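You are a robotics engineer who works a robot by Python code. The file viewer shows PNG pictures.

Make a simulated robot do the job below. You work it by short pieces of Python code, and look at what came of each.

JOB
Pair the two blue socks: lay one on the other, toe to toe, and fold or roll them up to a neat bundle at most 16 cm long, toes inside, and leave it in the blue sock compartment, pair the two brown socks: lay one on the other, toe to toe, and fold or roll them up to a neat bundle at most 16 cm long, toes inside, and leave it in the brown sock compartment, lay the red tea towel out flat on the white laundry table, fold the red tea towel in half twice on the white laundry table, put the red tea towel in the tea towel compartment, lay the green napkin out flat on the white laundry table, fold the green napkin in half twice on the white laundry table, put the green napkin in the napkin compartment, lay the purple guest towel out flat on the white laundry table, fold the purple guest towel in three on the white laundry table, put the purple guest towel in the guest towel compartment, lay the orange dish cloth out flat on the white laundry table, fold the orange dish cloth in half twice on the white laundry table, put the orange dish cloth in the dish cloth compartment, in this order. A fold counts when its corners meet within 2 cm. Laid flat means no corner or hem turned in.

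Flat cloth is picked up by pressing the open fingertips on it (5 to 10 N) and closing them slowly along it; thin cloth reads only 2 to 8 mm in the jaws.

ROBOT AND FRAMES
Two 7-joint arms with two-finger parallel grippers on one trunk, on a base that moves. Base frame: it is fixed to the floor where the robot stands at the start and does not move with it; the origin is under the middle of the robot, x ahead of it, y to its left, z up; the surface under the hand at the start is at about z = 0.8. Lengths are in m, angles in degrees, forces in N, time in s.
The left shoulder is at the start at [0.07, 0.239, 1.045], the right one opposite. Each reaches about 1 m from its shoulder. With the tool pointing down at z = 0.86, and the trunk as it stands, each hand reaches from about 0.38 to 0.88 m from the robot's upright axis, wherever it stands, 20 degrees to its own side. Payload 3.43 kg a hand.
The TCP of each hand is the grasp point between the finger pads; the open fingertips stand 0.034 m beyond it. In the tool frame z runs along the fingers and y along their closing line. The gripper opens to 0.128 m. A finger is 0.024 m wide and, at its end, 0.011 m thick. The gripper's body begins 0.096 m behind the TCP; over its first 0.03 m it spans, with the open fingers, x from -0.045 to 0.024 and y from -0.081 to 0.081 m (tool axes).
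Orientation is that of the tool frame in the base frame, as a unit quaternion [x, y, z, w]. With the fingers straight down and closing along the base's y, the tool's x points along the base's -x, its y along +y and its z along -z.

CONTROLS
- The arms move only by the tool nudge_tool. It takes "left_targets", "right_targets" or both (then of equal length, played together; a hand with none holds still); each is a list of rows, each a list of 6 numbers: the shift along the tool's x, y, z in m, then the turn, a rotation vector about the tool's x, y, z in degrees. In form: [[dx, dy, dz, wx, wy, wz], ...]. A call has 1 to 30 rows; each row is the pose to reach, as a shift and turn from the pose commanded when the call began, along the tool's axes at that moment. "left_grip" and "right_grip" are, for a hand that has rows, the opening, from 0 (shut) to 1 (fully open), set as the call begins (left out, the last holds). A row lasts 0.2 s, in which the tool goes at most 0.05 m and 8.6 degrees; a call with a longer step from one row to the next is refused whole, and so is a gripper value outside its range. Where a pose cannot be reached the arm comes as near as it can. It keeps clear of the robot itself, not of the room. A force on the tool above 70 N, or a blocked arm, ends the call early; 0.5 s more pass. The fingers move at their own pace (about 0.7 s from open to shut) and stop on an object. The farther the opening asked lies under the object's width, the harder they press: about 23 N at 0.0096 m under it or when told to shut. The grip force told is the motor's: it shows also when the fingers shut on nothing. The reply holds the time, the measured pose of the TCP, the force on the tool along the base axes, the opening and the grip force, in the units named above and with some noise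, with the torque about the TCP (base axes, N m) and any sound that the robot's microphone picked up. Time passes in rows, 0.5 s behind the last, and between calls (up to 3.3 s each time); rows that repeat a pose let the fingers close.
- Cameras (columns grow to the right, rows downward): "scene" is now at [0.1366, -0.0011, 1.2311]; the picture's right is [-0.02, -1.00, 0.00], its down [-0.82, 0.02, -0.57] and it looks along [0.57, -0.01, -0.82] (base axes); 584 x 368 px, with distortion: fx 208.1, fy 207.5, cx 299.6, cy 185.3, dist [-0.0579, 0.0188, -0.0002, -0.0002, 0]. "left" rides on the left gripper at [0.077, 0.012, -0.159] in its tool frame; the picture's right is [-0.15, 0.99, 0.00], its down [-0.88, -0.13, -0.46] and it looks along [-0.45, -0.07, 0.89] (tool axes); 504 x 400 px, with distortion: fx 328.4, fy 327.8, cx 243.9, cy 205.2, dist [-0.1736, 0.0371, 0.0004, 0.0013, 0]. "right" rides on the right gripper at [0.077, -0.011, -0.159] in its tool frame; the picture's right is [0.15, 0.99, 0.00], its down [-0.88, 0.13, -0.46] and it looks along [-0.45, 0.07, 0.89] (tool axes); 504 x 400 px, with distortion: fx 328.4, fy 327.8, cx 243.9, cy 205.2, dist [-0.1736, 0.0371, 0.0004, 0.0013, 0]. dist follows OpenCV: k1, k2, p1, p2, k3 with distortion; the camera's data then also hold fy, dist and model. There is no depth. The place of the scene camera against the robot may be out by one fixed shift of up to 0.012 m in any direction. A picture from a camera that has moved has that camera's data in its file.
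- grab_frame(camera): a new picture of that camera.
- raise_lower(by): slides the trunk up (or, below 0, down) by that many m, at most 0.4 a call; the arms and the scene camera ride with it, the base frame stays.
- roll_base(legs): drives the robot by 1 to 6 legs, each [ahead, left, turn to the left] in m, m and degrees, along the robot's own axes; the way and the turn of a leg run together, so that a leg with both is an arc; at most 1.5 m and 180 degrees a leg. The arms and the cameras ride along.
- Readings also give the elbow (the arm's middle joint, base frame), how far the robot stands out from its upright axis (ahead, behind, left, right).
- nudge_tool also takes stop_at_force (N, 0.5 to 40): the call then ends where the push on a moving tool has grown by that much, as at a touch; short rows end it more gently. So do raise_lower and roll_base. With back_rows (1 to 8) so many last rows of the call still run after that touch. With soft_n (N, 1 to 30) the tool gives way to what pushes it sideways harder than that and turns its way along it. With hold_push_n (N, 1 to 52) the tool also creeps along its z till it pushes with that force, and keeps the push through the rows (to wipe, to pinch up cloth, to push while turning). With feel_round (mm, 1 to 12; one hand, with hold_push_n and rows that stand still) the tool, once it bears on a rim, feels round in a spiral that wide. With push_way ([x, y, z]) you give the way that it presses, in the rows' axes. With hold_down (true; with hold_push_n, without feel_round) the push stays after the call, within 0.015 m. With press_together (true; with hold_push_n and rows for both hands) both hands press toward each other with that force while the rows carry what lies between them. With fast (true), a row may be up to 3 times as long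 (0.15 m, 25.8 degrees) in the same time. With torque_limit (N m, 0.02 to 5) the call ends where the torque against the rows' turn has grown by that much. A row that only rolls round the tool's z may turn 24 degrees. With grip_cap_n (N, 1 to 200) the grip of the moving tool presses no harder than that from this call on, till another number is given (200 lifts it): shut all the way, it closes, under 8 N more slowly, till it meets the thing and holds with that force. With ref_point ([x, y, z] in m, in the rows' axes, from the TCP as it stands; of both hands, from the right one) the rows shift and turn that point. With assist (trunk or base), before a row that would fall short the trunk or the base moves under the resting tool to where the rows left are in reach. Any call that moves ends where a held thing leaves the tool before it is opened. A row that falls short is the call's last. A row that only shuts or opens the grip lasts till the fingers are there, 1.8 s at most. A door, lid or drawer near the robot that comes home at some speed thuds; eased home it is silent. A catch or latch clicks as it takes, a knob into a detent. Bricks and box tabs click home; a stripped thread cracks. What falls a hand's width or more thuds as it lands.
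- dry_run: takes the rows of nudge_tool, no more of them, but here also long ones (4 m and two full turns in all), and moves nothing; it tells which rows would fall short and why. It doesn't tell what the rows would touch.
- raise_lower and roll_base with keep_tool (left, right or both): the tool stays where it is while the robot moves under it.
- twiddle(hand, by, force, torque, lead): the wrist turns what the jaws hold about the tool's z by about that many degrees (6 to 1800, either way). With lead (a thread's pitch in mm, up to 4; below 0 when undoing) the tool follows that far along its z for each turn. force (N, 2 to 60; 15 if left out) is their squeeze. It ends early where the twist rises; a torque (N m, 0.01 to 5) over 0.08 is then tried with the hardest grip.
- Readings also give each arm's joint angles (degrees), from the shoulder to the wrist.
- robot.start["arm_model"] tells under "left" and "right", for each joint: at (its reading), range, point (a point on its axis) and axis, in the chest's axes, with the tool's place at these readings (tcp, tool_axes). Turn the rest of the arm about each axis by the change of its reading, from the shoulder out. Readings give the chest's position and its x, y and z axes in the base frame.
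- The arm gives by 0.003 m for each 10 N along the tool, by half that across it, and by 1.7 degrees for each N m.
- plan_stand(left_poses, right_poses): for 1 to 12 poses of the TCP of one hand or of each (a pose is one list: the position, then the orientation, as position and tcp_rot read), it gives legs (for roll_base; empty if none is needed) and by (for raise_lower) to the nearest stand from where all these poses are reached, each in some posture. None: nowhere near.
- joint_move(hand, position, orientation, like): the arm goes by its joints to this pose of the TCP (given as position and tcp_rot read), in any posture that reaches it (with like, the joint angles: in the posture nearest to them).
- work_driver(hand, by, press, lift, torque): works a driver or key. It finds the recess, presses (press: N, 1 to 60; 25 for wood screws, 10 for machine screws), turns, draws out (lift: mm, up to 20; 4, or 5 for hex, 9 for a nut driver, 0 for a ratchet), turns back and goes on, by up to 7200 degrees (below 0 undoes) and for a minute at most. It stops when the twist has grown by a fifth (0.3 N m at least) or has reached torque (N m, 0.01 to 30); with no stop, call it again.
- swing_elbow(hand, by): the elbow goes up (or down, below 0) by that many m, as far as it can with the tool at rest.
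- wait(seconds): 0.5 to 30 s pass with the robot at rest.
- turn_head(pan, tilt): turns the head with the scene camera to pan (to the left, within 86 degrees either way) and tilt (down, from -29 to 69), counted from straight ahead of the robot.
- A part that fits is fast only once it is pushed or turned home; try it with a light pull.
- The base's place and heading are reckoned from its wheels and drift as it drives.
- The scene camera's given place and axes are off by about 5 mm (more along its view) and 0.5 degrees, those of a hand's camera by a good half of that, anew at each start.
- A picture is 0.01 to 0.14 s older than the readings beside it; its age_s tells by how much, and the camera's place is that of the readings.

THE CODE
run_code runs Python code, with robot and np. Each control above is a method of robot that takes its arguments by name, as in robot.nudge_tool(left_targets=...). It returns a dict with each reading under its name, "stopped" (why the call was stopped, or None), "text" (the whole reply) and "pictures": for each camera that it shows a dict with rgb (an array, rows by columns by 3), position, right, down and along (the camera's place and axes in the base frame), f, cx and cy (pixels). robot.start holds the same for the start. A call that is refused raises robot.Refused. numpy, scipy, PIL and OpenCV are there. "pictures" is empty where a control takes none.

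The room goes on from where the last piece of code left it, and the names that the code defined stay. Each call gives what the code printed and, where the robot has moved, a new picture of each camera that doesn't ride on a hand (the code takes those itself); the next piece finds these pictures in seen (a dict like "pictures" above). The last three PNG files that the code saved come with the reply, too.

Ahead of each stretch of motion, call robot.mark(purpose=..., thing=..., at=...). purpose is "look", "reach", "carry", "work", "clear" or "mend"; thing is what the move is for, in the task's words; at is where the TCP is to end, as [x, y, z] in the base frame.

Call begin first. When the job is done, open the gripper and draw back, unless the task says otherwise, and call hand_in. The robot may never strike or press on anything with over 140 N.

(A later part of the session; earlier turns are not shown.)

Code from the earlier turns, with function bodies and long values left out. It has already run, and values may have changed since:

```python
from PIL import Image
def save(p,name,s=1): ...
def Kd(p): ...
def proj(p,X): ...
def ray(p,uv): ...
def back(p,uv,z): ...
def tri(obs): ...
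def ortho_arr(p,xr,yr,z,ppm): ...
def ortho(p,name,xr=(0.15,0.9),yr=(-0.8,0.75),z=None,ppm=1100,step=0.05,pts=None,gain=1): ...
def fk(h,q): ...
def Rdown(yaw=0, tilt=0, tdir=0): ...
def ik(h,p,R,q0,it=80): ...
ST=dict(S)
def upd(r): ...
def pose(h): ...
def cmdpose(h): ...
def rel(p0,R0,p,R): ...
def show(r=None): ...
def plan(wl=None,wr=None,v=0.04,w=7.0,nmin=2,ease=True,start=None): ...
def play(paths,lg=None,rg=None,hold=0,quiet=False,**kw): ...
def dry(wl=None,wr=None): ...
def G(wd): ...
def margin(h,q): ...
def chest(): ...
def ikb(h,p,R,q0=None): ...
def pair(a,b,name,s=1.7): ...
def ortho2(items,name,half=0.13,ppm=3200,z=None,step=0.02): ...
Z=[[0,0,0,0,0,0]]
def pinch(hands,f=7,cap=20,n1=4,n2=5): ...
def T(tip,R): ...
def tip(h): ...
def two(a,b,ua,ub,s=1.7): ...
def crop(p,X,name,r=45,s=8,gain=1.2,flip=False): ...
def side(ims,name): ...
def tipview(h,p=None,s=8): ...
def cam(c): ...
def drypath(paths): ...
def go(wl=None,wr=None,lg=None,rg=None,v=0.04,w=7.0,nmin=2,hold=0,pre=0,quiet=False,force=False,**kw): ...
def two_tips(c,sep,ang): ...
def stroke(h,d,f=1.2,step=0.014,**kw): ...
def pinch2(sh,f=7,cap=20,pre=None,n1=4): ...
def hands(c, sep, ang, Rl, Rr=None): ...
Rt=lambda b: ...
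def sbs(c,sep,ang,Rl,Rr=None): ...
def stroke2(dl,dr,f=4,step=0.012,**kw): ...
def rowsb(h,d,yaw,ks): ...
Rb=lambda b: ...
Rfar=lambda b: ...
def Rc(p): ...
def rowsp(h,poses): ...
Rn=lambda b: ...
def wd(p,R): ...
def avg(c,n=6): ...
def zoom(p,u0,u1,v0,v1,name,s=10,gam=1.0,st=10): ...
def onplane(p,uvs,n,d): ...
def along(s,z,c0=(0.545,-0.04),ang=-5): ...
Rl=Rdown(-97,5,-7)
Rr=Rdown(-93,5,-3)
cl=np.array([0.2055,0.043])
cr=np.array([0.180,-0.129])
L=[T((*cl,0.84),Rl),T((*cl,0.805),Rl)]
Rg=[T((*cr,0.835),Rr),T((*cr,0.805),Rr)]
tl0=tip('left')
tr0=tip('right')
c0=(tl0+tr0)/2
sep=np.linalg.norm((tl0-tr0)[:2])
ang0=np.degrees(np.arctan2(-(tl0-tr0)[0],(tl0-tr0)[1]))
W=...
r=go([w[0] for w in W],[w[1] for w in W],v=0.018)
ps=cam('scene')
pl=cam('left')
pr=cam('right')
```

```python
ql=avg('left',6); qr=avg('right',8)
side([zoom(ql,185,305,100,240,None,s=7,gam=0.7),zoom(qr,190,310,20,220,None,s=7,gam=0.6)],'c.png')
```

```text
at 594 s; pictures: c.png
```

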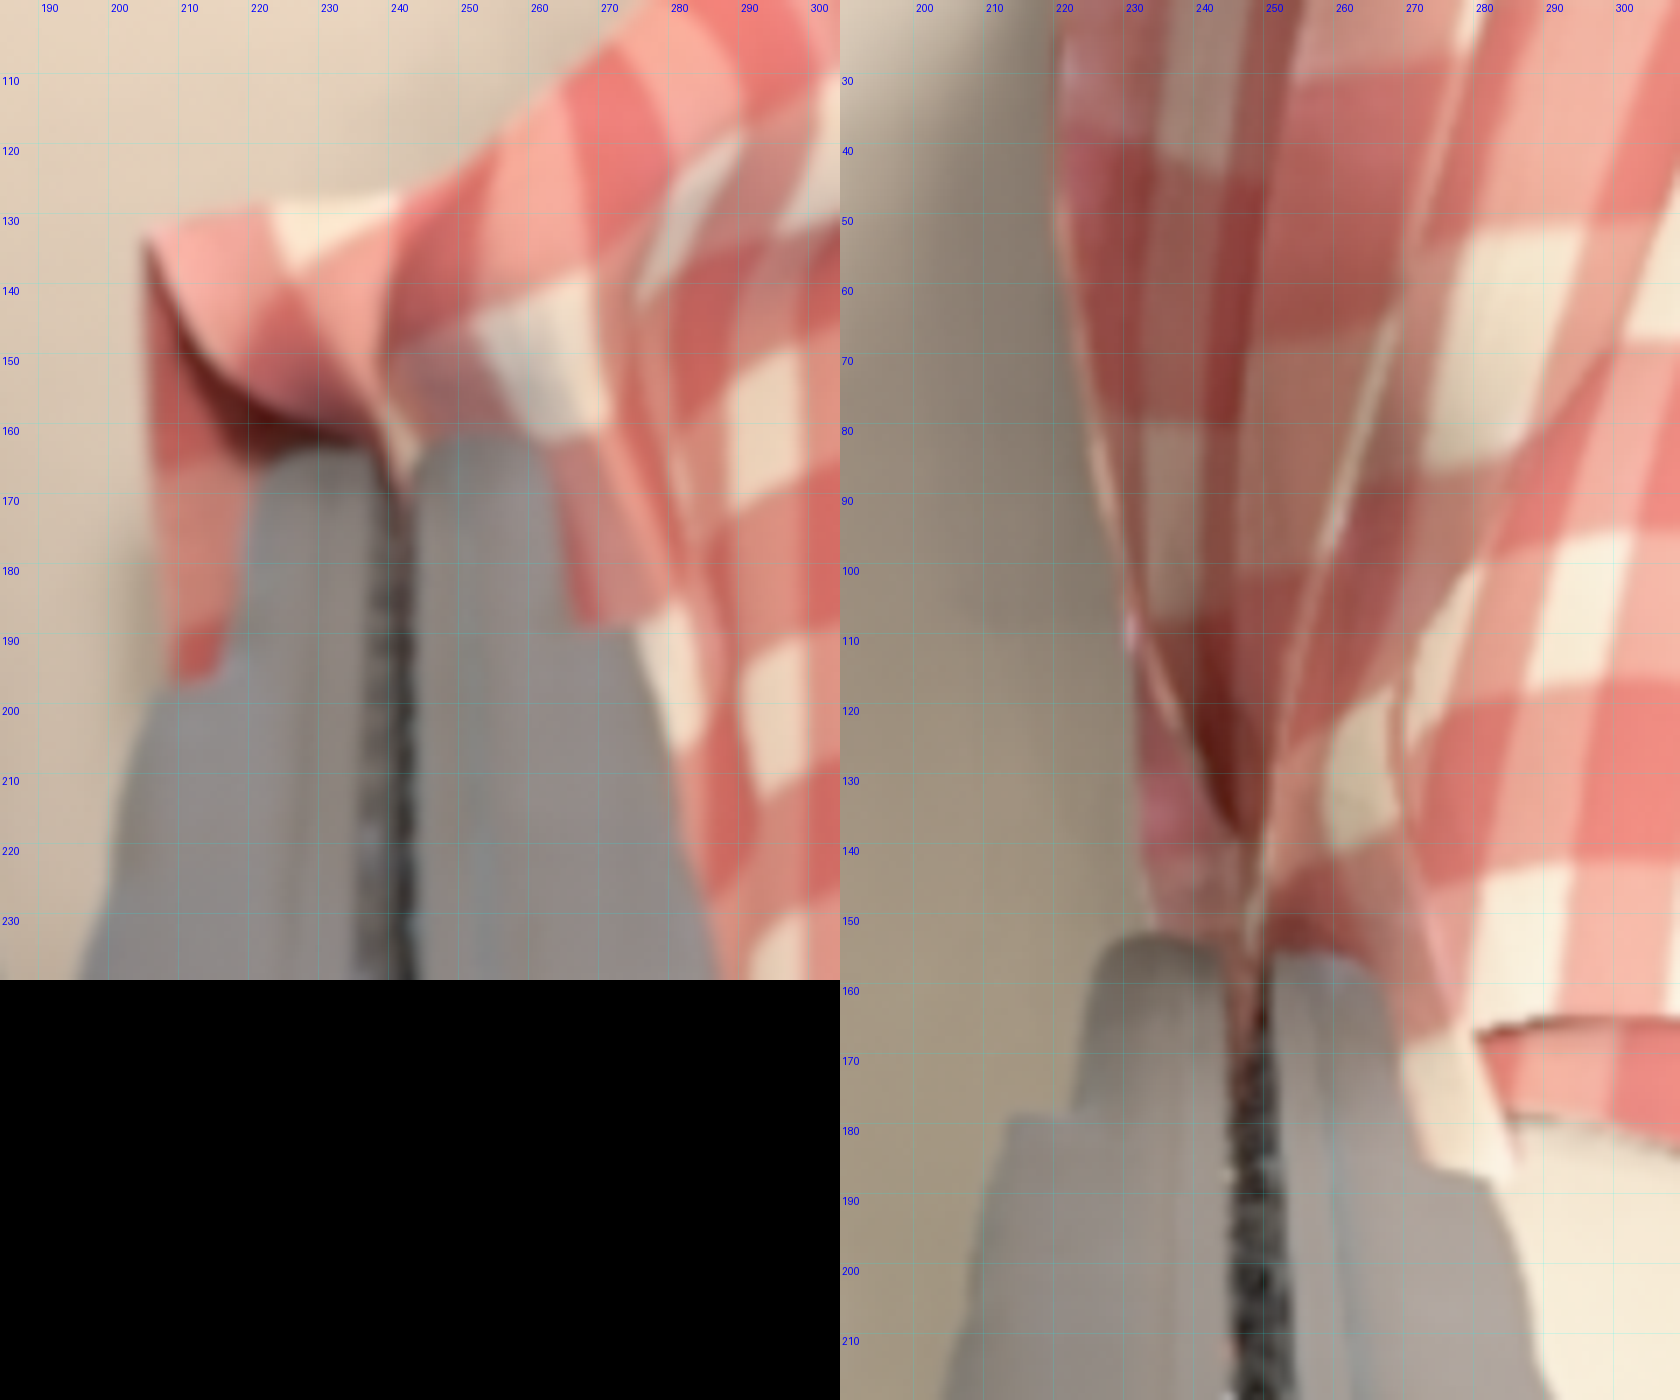

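```python
for z in(0.802,0.82,0.84,0.86,0.88):
    print(z,'scene',np.round(back(ps,[(300,239.5),(318,238)],z)[:,:2],3).tolist(),'right',np.round(back(qr,[(221,50),(231,115),(232,140)],z)[:,:2],3).tolist())
zoom(avg('scene',6),300,350,215,255,'e.png',s=20,gam=0.7); zoom(qr,150,330,0,200,'c.png',s=5,gam=0.8)
```

```text
0.802 scene [[0.225, -0.052], [0.229, -0.119]] right [[0.196, -0.062], [0.205, -0.113], [0.207, -0.135]]
0.82 scene [[0.218, -0.052], [0.222, -0.117]] right [[0.197, -0.062], [0.206, -0.11], [0.207, -0.129]]
0.84 scene [[0.211, -0.052], [0.215, -0.115]] right [[0.199, -0.061], [0.206, -0.105], [0.208, -0.124]]
0.86 scene [[0.203, -0.052], [0.207, -0.114]] right [[0.2, -0.061], [0.207, -0.101], [0.208, -0.118]]
0.88 scene [[0.196, -0.052], [0.2, -0.112]] right [[0.201, -0.061], [0.208, -0.097], [0.208, -0.112]]
at 594 s; pictures: e.png, c.png
```

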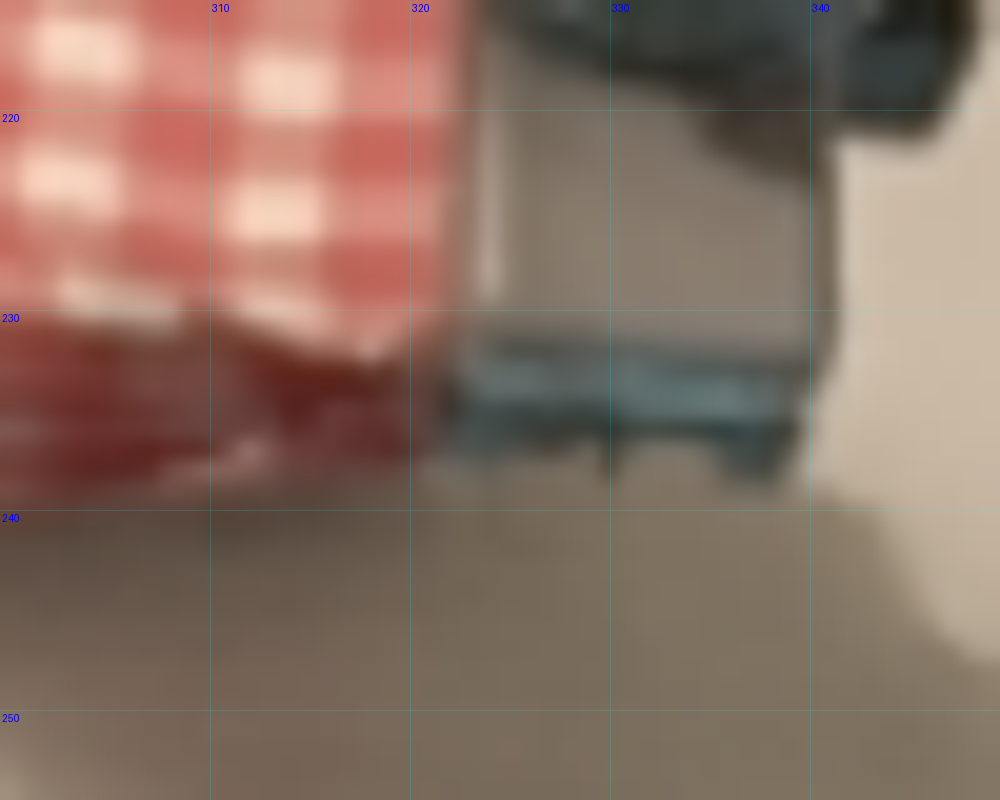

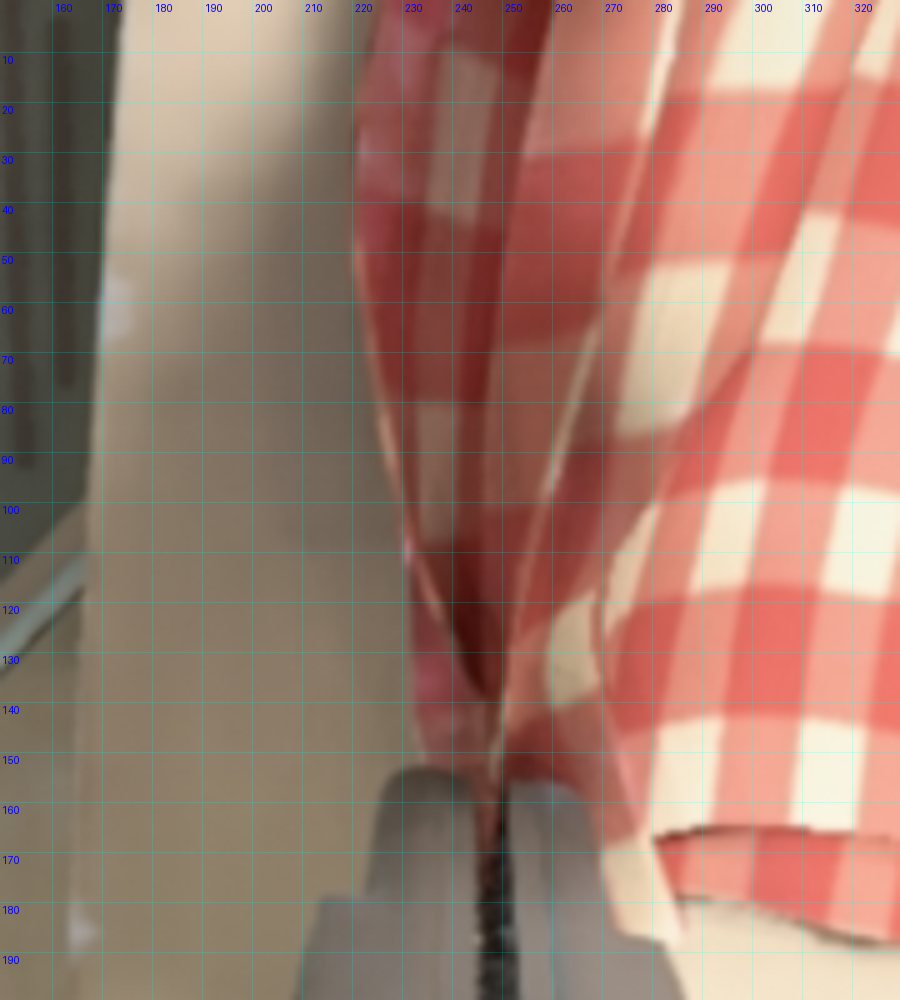

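```python
def Rq(b,yaw=-96): return Rdown(yaw,b,yaw+270)   # tips lean toward the robot by b
cy=lambda x: -0.047-0.06*(x-0.23)
W=[sbs((0.28,cy(0.28),0.915),sep,-7,Rq(3)),sbs((0.35,cy(0.35),0.925),sep,-6,Rq(8)),sbs((0.415,cy(0.415),0.895),sep,-5,Rq(15)),sbs((0.455,cy(0.455),0.85),sep,-5,Rq(20))]
robot.mark(purpose='work',thing='red tea towel',at=[float(v) for v in W[-1][1][0]])
r=go([w[0] for w in W],[w[1] for w in W],v=0.022)
ps=cam('scene'); pl=cam('left'); pr=cam('right'); pair(pl,pr,'h.png'); ortho2([(pl,(0.47,0.03)),(pr,(0.46,-0.14))],'o.png',half=0.09,ppm=4500,z=0.803,step=0.01); zoom(ps,255,345,160,240,'e.png',s=12)
```

```text
t 597.6 stopped: None | chest [-0.1752, -0.0501, 1.3598] base [-0.1832, -0.0487, -0.1]
  left [0.4746, 0.0231, 0.8806] q [0.731, 0.66, -0.115, -0.127] F [0.3, -0.3, 0.5] w 0.0022 gf 23.5 J [67.5, 7.2, -85.8, 47.6, 83.7, -92.0, -55.1]
  right [0.4592, -0.1475, 0.8811] q [0.731, 0.66, -0.116, -0.127] F [0.5, 0.5, 0.8] w 0.0026 gf 24.1 J [74.2, 12.8, -103.1, 56.3, -78.8, 80.6, -42.6]
  >> left joints allow a turn about the tool's z of: [110.0, -230.0] / right joints allow a turn about the tool's z of: [220.0, -120.0]
at 598 s; pictures: scene, h.png, o.png, e.png
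```

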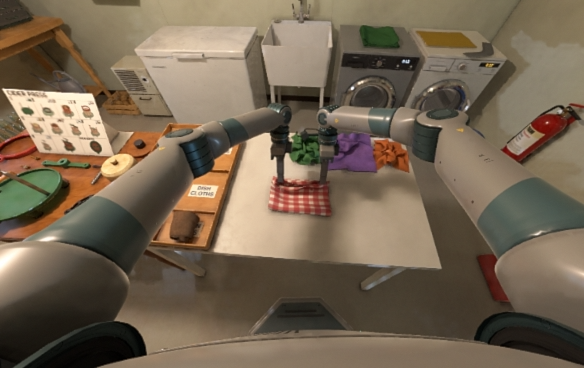

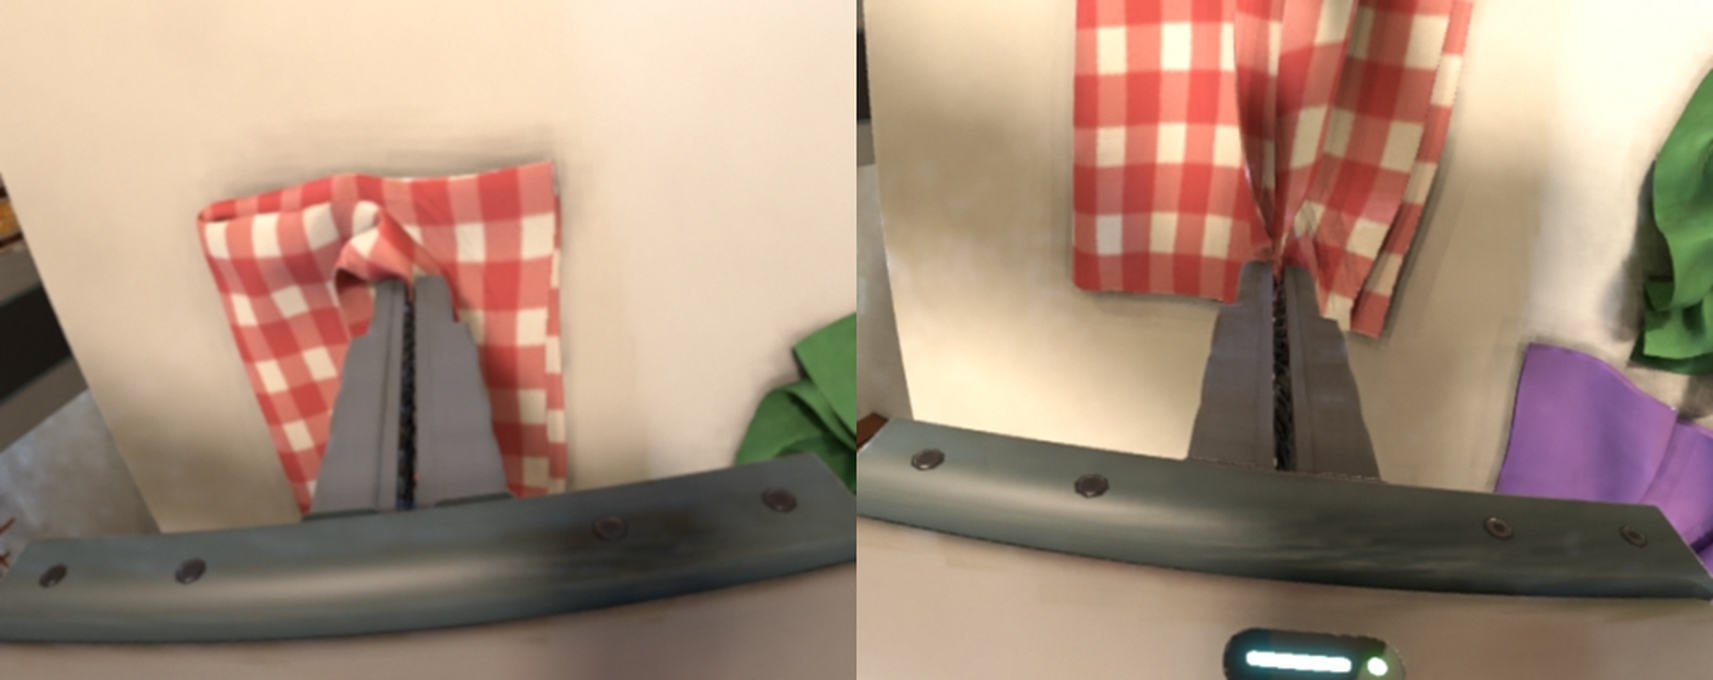

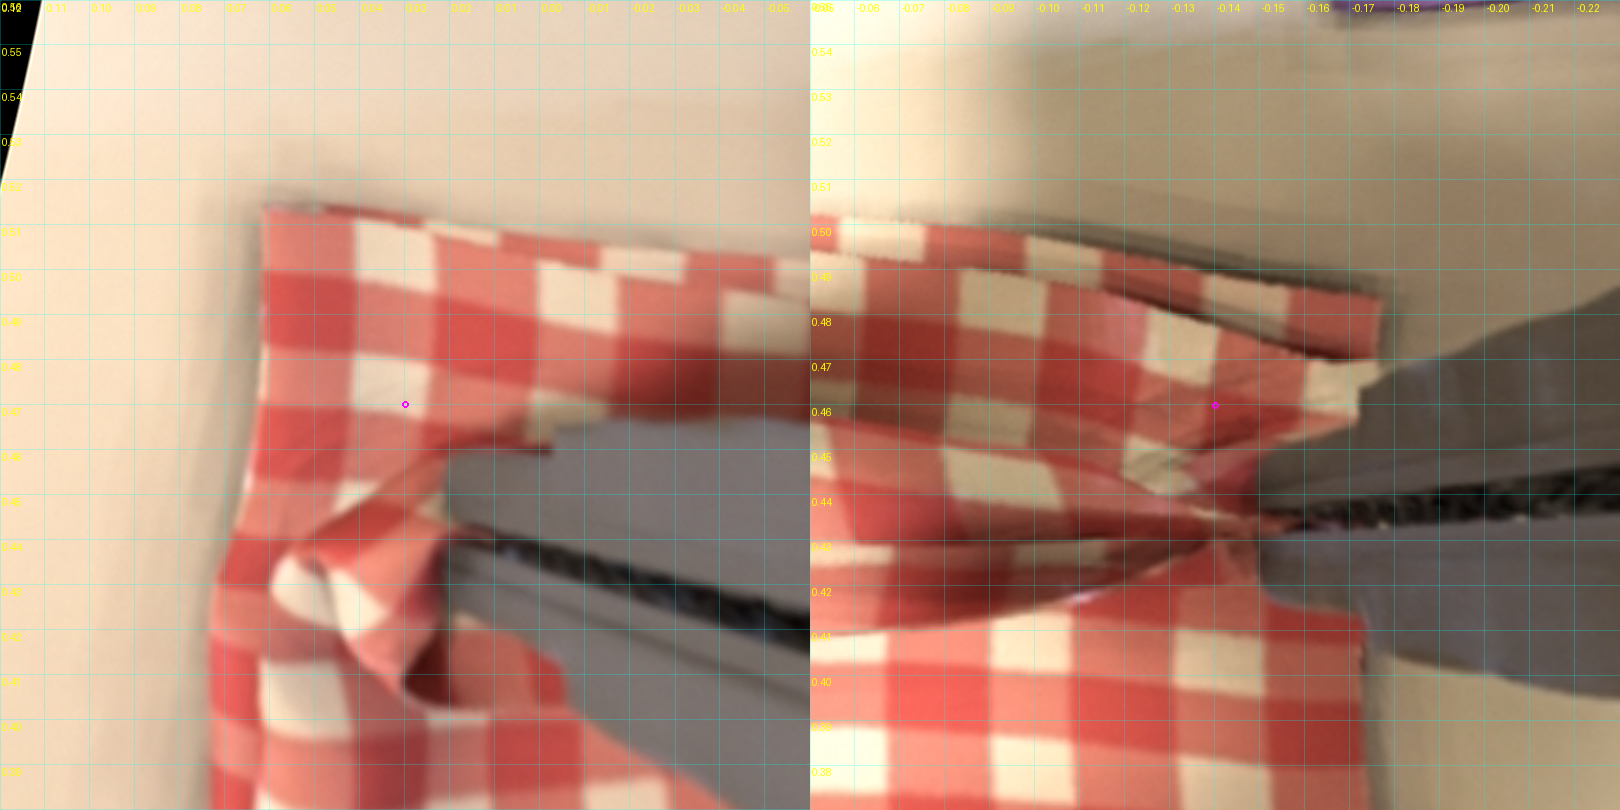

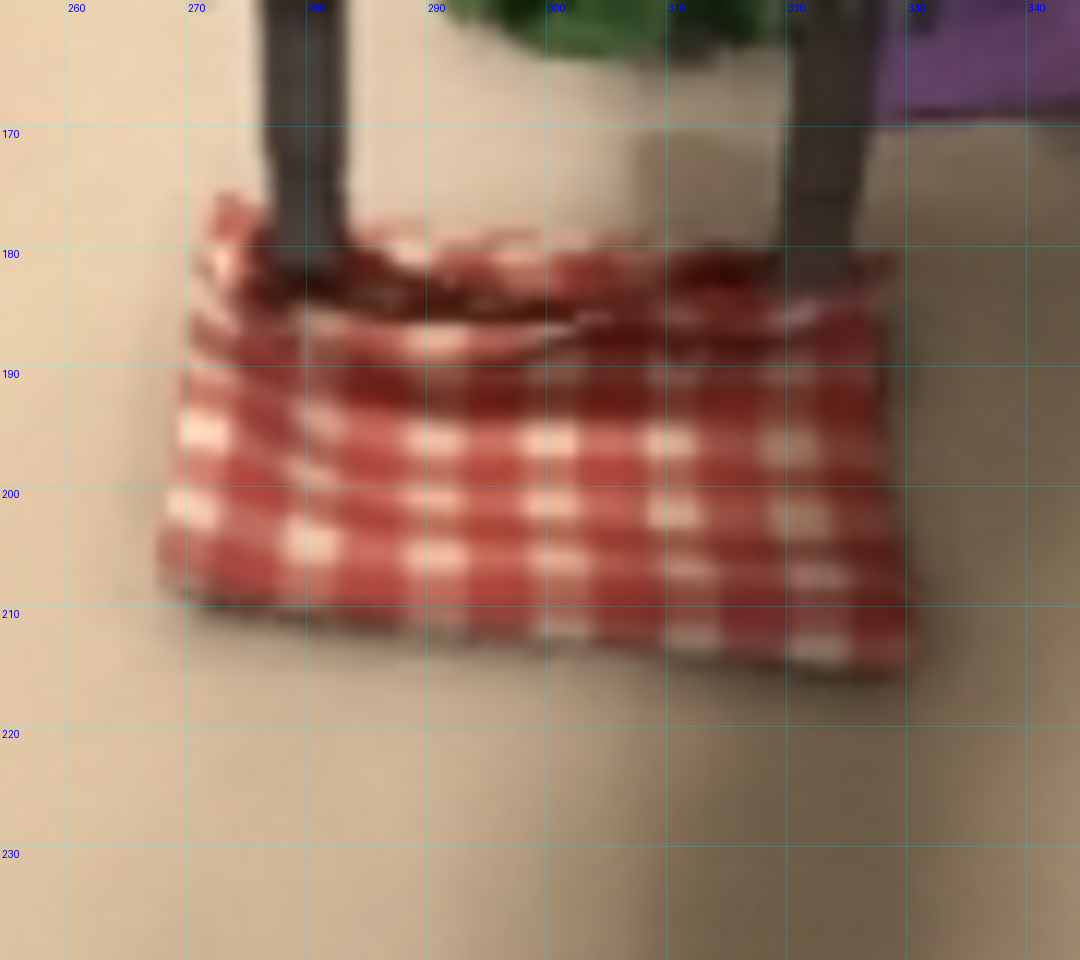

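```python
ortho(pr,'o.png',xr=(0.28,0.53),yr=(-0.21,-0.03),ppm=4000,z=0.808,step=0.01); ortho(pl,'o2.png',xr=(0.30,0.55),yr=(-0.08,0.10),ppm=4000,z=0.808,step=0.01)
side([Image.open('o2.png'),Image.open('o.png')],'o.png'); import os; os.remove('o2.png')
qr=avg('right',6); zoom(qr,200,330,90,220,'c.png',s=8,gam=0.7)
print(tip('left'),tip('right'))
```

```text
[0.46317599 0.02425251 0.84859744] [ 0.4477289  -0.14639266  0.84911269]
at 598 s; pictures: o.png, c.png
```

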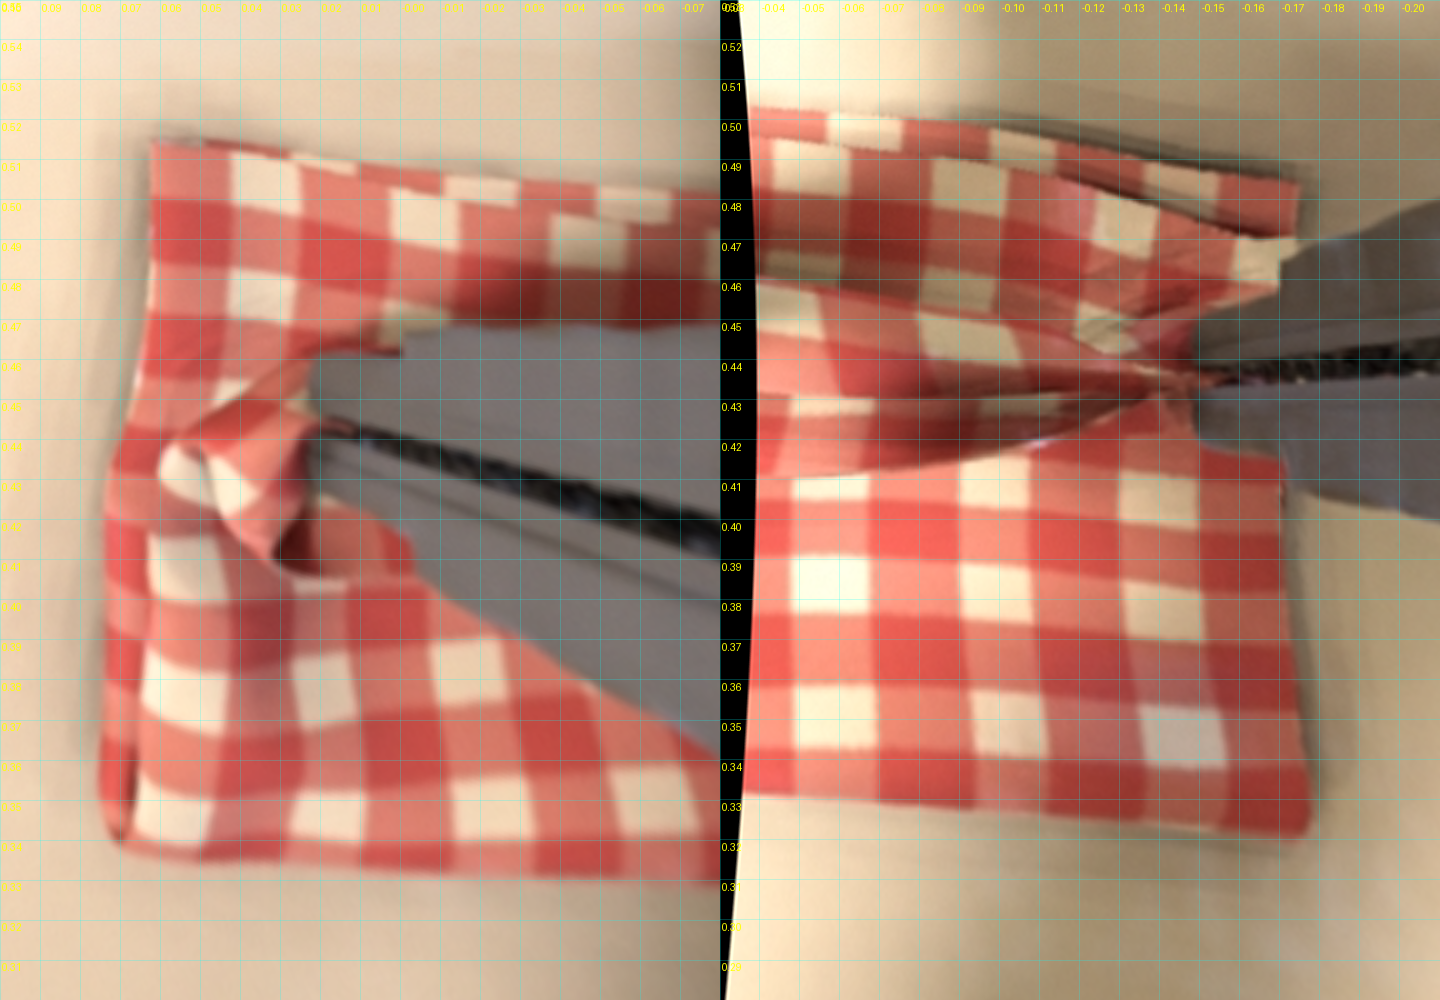

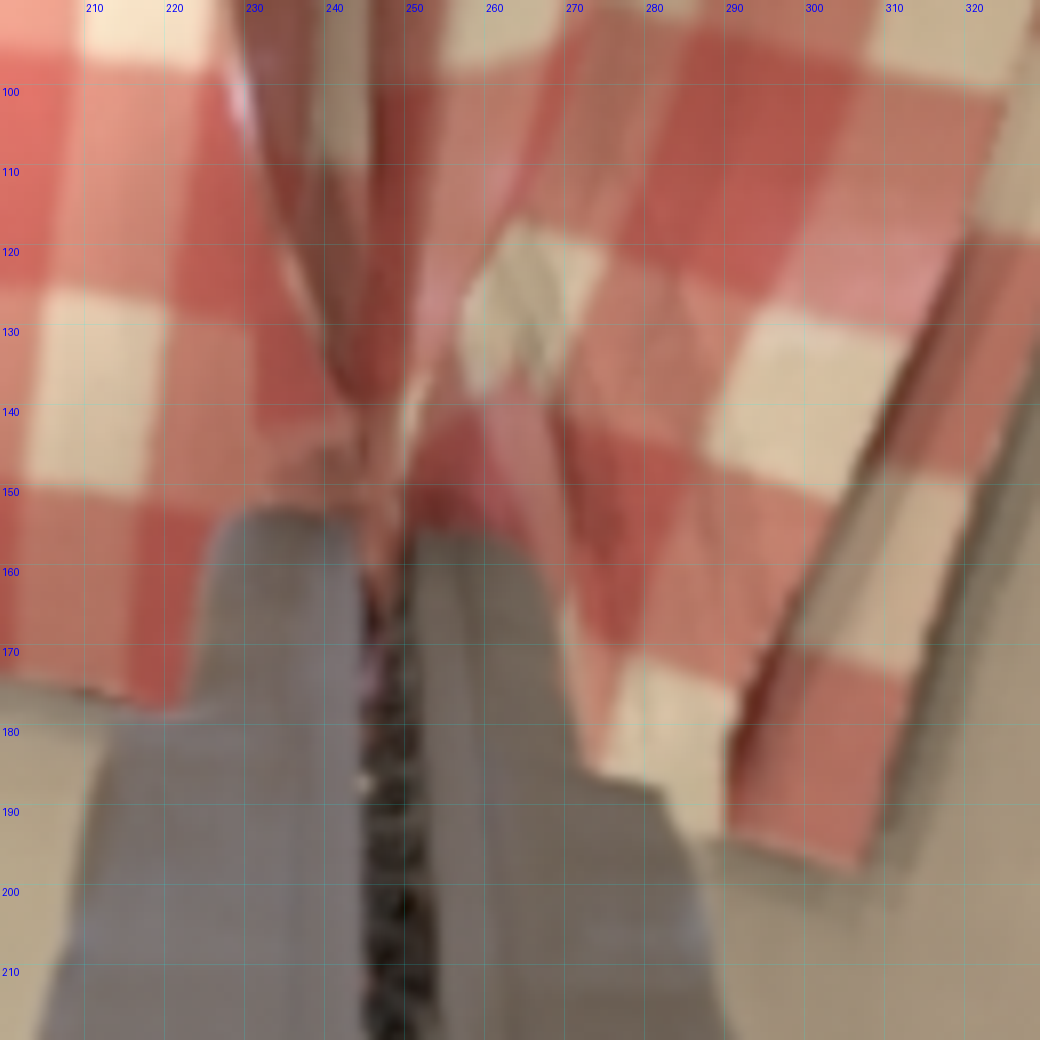

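```python
robot.mark(purpose='work',thing='red tea towel',at=[0.478,-0.148,0.846])
r=upd(robot.roll_base(legs=[[0.09,0,0]],keep_tool='both'))
Rl=Rq(35,-97); Rr=Rq(35,-99)
r=go([T((0.478,0.023,0.835),Rq(28,-97)),T((0.487,0.022,0.819),Rl)],[T((0.455,-0.147,0.835),Rq(28,-98)),T((0.460,-0.148,0.819),Rr)],v=0.012,w=4)
pl=cam('left'); pr=cam('right'); pair(pl,pr,'h.png')
```

```text
t 602.1 stopped: None | chest [-0.0845, -0.0499, 1.3569] base [-0.0885, -0.0507, -0.4]
  left [0.5085, 0.0197, 0.846] q [0.715, 0.632, -0.2, -0.224] F [0.5, -0.4, -0.1] w 0.0022 gf 23.1 J [63.9, 0.7, -87.6, 33.6, 89.5, -100.4, -62.8]
  right [0.4794, -0.1498, 0.8469] q [0.724, 0.621, -0.193, -0.228] F [0.7, 0.0, 1.3] w 0.0026 gf 23.2 J [69.0, 13.3, -103.3, 54.0, -69.8, 86.3, -44.0]
  >> left joints allow a turn about the tool's z of: [100.0, -230.0] / right joints allow a turn about the tool's z of: [230.0, -120.0]
at 602 s; pictures: scene, h.png
```

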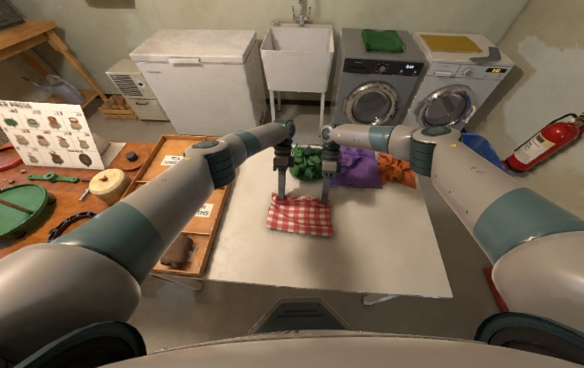

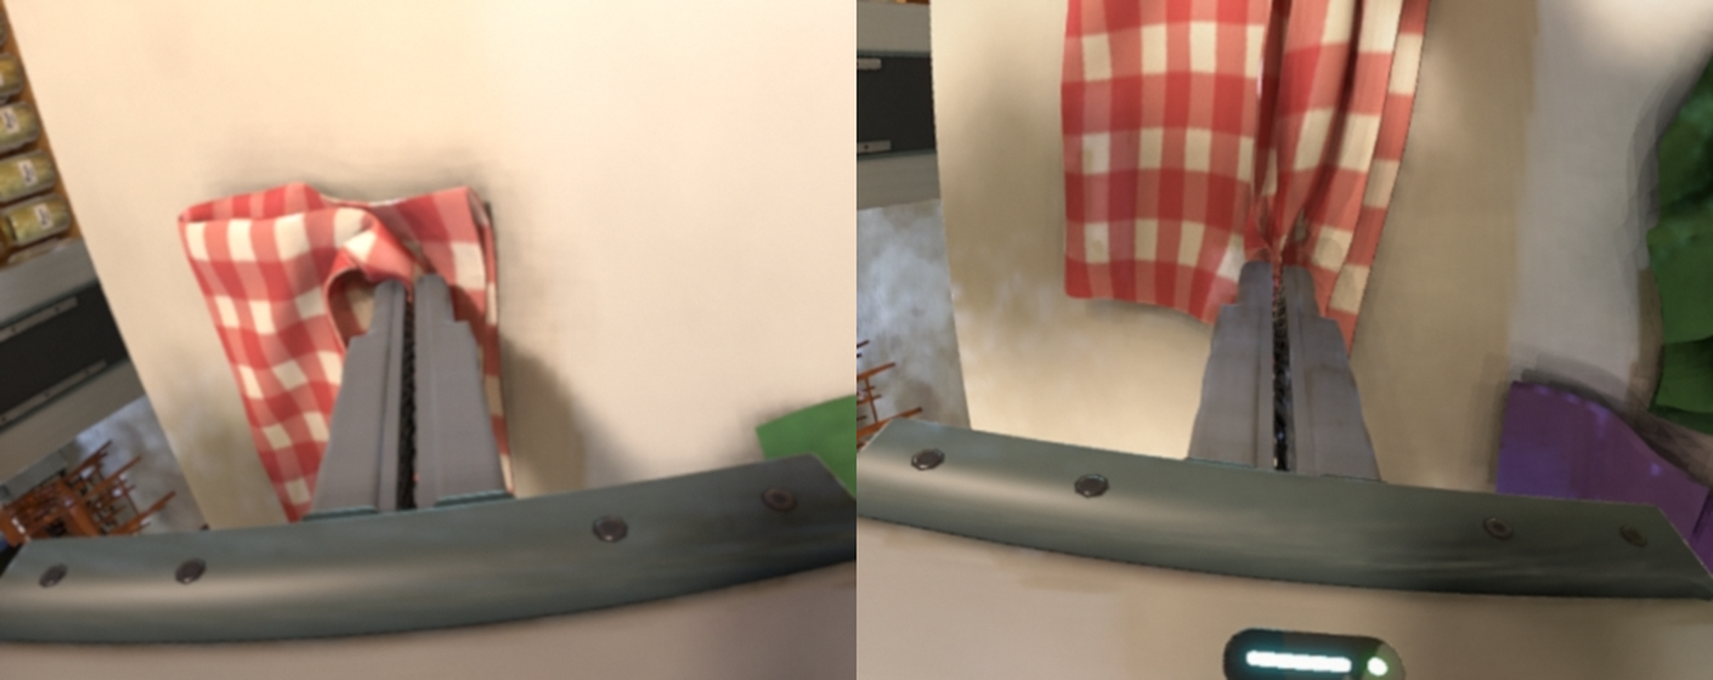

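```python
tl0=tip('left'); tr0=tip('right')
def outw(t,yaw): return [T(t+[0.002,0,0.004],Rq(34,yaw)),T(t+[0.018,0,0.016],Rq(30,yaw)),T(t+[0.025,0,0.05],Rq(15,yaw))]
L=outw(tl0,-97); Rg=outw(tr0,-99)
robot.mark(purpose='clear',thing='red tea towel',at=[float(v) for v in Rg[-1][0]])
r=go(L,Rg,lg=G(0.024),rg=G(0.024),v=0.014,w=5,pre=1)
pl=cam('left'); pr=cam('right'); pair(pl,pr,'h.png'); ortho2([(pl,(0.47,0.02)),(pr,(0.45,-0.14))],'o.png',half=0.09,ppm=4500,z=0.806,step=0.01)
```

```text
t 604.4 stopped: None | chest [-0.0843, -0.0503, 1.3583] base [-0.0885, -0.0507, -0.4]
  left [0.5215, 0.0211, 0.9005] q [0.741, 0.658, -0.085, -0.099] F [0.6, 0.6, 0.7] w 0.0243 gf 0.0 J [67.8, 15.8, -87.4, 71.5, 81.9, -89.8, -40.6]
  right [0.4953, -0.149, 0.9008] q [0.755, 0.643, -0.085, -0.1] F [-0.5, -0.9, -0.1] w 0.024 gf 0.0 J [77.9, 21.4, -106.3, 80.6, -83.7, 73.3, -23.7]
  >> left joints allow a turn about the tool's z of: [130.0, -220.0] / right joints allow a turn about the tool's z of: [200.0, -140.0]
at 604 s; pictures: scene, h.png, o.png
```

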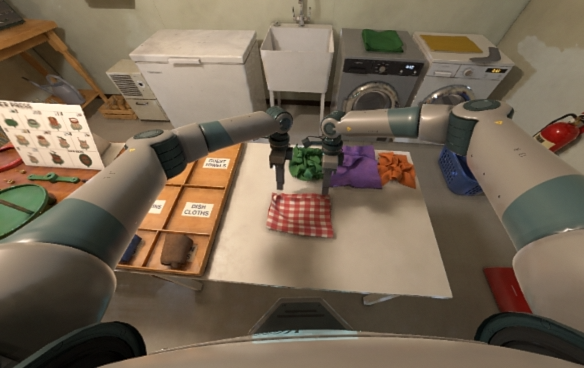

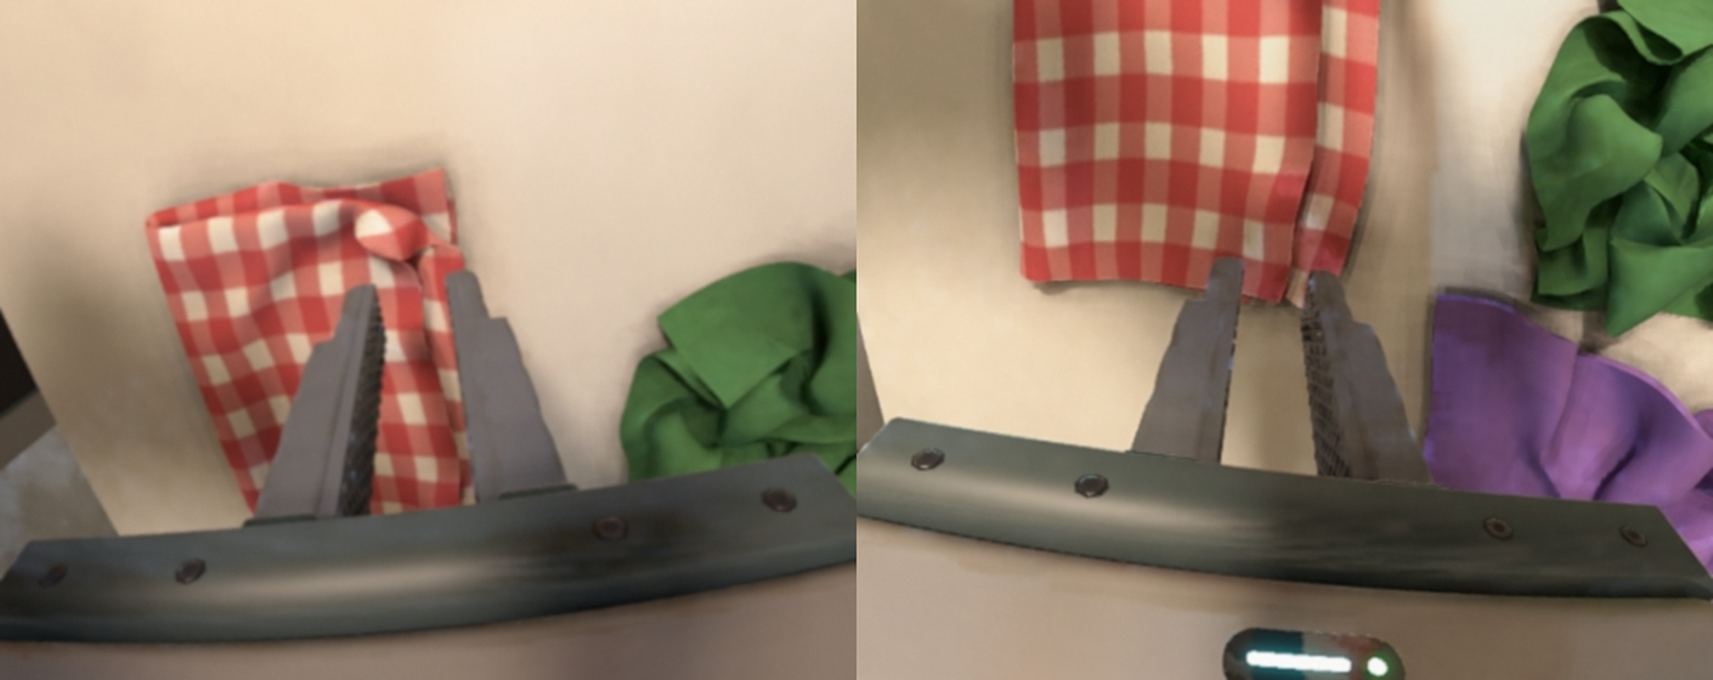

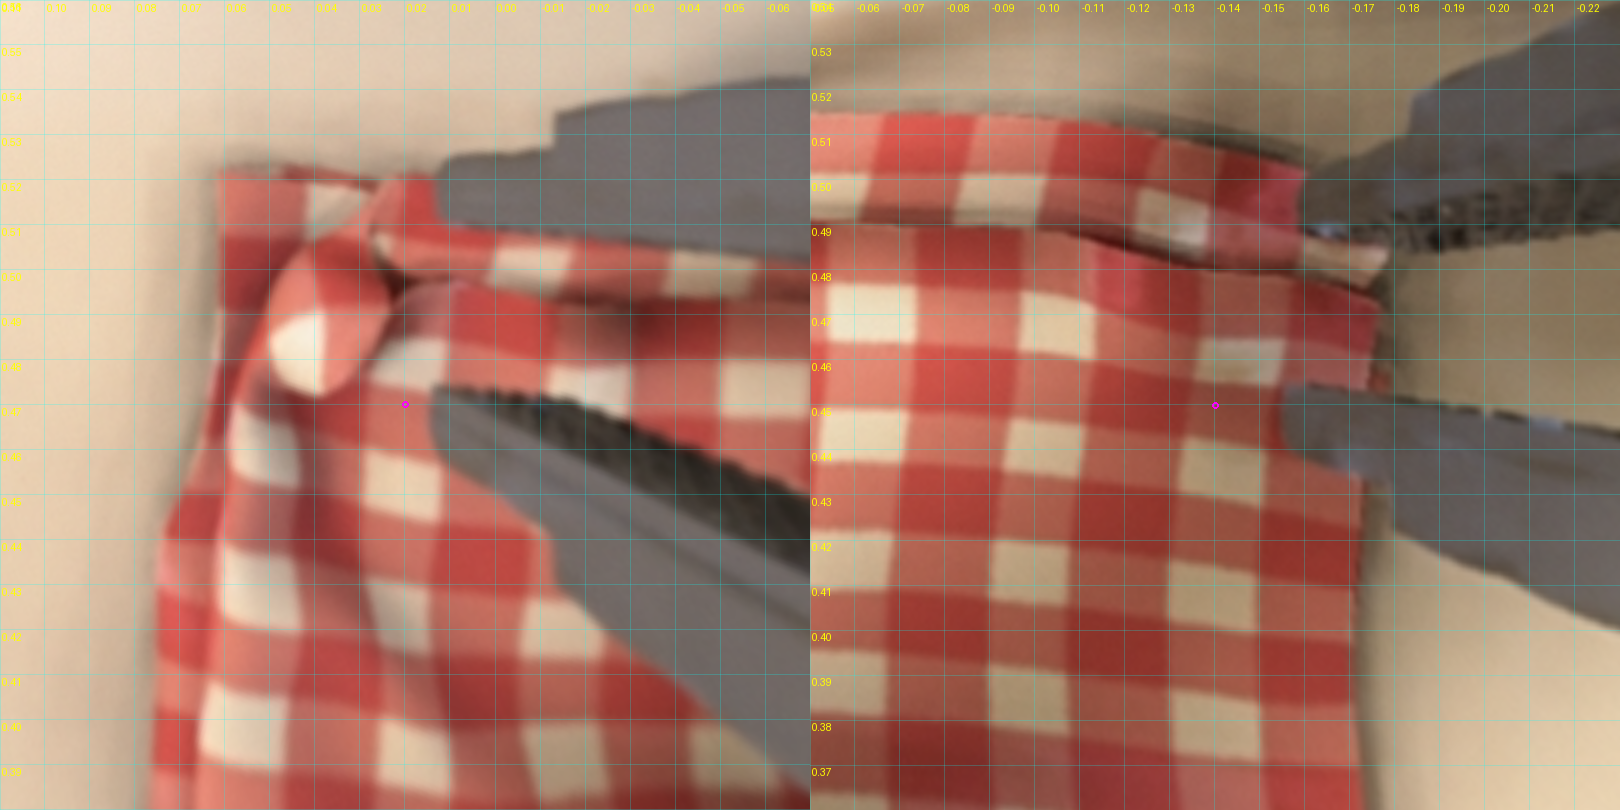

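```python
Rs=Rdown(-95,55,85)
tgt=T((0.425,-0.285,0.835),Rs)
robot.mark(purpose='look',thing='red tea towel',at=[float(v) for v in tgt[0]])
pr0=pr
r=go(None,[T((0.46,-0.23,0.875),Rdown(-97,28,95)),tgt],v=0.04,w=8)
pr=avg('right',6); zoom(pr,100,350,20,130,'c.png',s=7,gam=0.65); save(pr,'h.png',2)
```

```text
t 606.7 stopped: None | chest [-0.0854, -0.0507, 1.3571] base [-0.0885, -0.0507, -0.4]
  left [0.5214, 0.0207, 0.9005] q [0.741, 0.658, -0.085, -0.1] F [0.1, 0.7, -0.4] w 0.0243 gf 0.2 J [67.8, 15.7, -87.4, 71.1, 81.9, -89.8, -40.9]
  right [0.4223, -0.3143, 0.856] q [0.655, 0.6, 0.339, -0.311] F [0.0, 0.0, 1.1] w 0.024 gf 0.1 J [41.8, 58.5, -78.6, 88.4, -46.4, 42.6, -98.3]
  >> right joints allow a turn about the tool's z of: [320.0, -80.0]
at 607 s; pictures: scene, c.png, h.png
```

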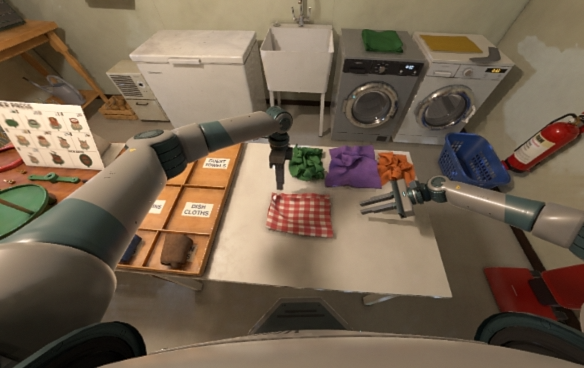

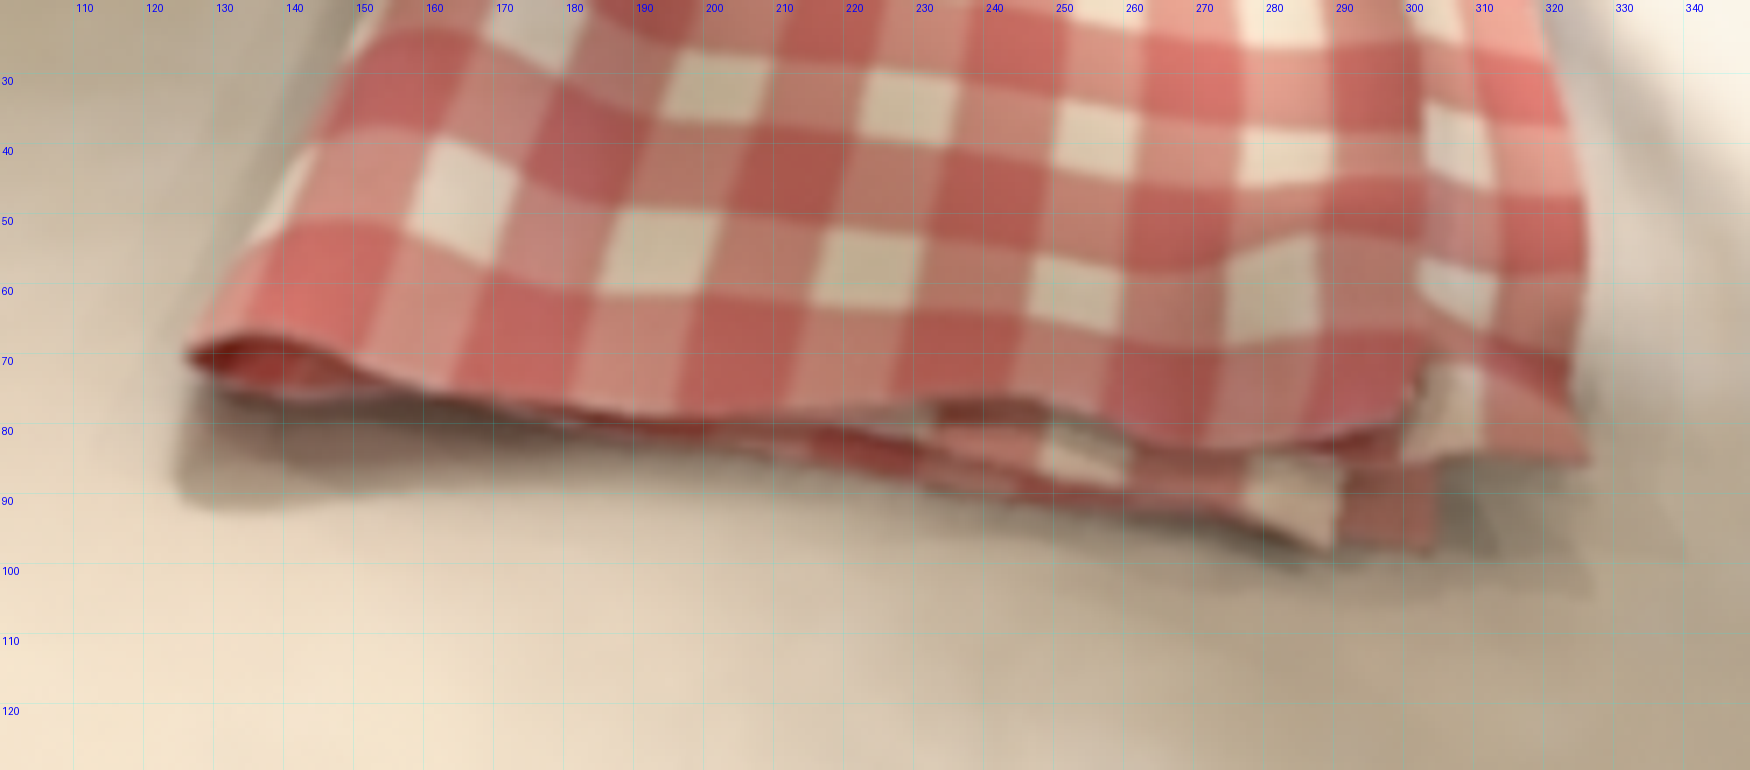

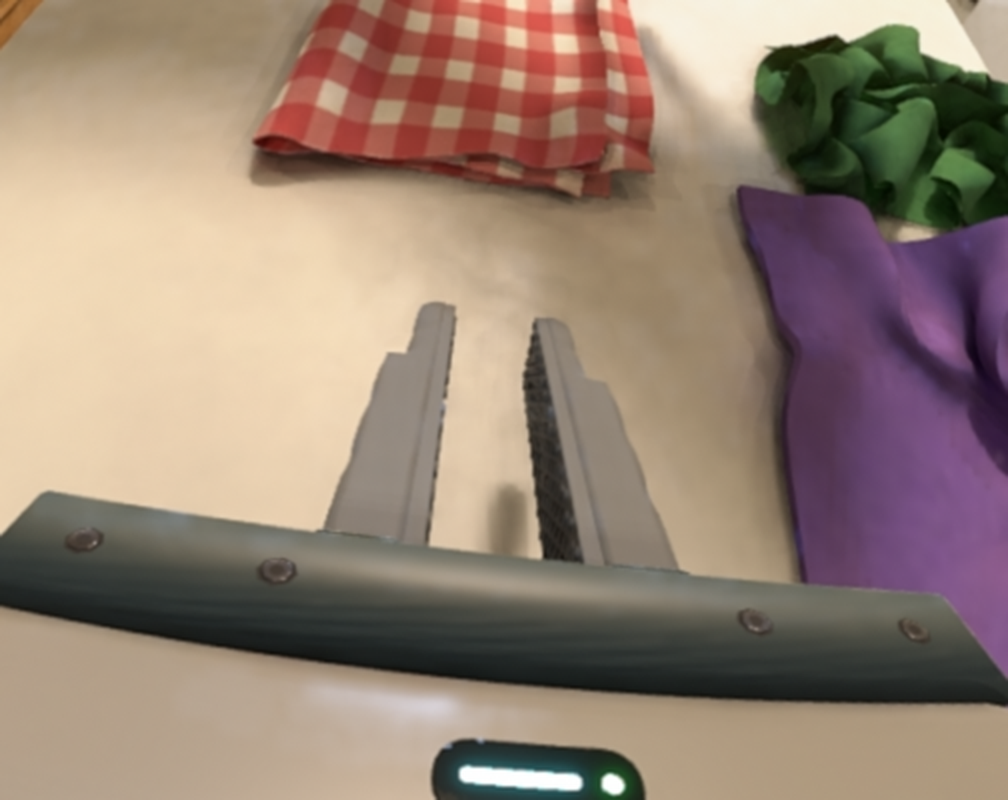

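```python
print('oA',tri([(pr0,(250.5,178.5)),(pr,(299.5,78))]))
print('B',np.round(back(pr,[(290,97.5),(304.5,98)],0.803),3))
print(np.round(onplane(pr,[(299.5,78),(326.5,86),(126,70),(136,67),(140,76)],(0,1,0),-0.177),3))
zoom(pr0,225,300,130,200,'c.png',s=12,gam=0.7)
ql=avg('left',6); zoom(ql,180,290,85,190,'d.png',s=9,gam=0.8)
```

```text
oA (array([ 0.47697051, -0.17152319,  0.81956022]), [0.0011, 0.0011])
B [[ 0.471 -0.179  0.803]
 [ 0.484 -0.178  0.803]]
[[ 0.474 -0.177  0.825]
 [ 0.5   -0.177  0.819]
 [ 0.326 -0.177  0.819]
 [ 0.335 -0.177  0.822]
 [ 0.337 -0.177  0.813]]
at 607 s; pictures: c.png, d.png
```

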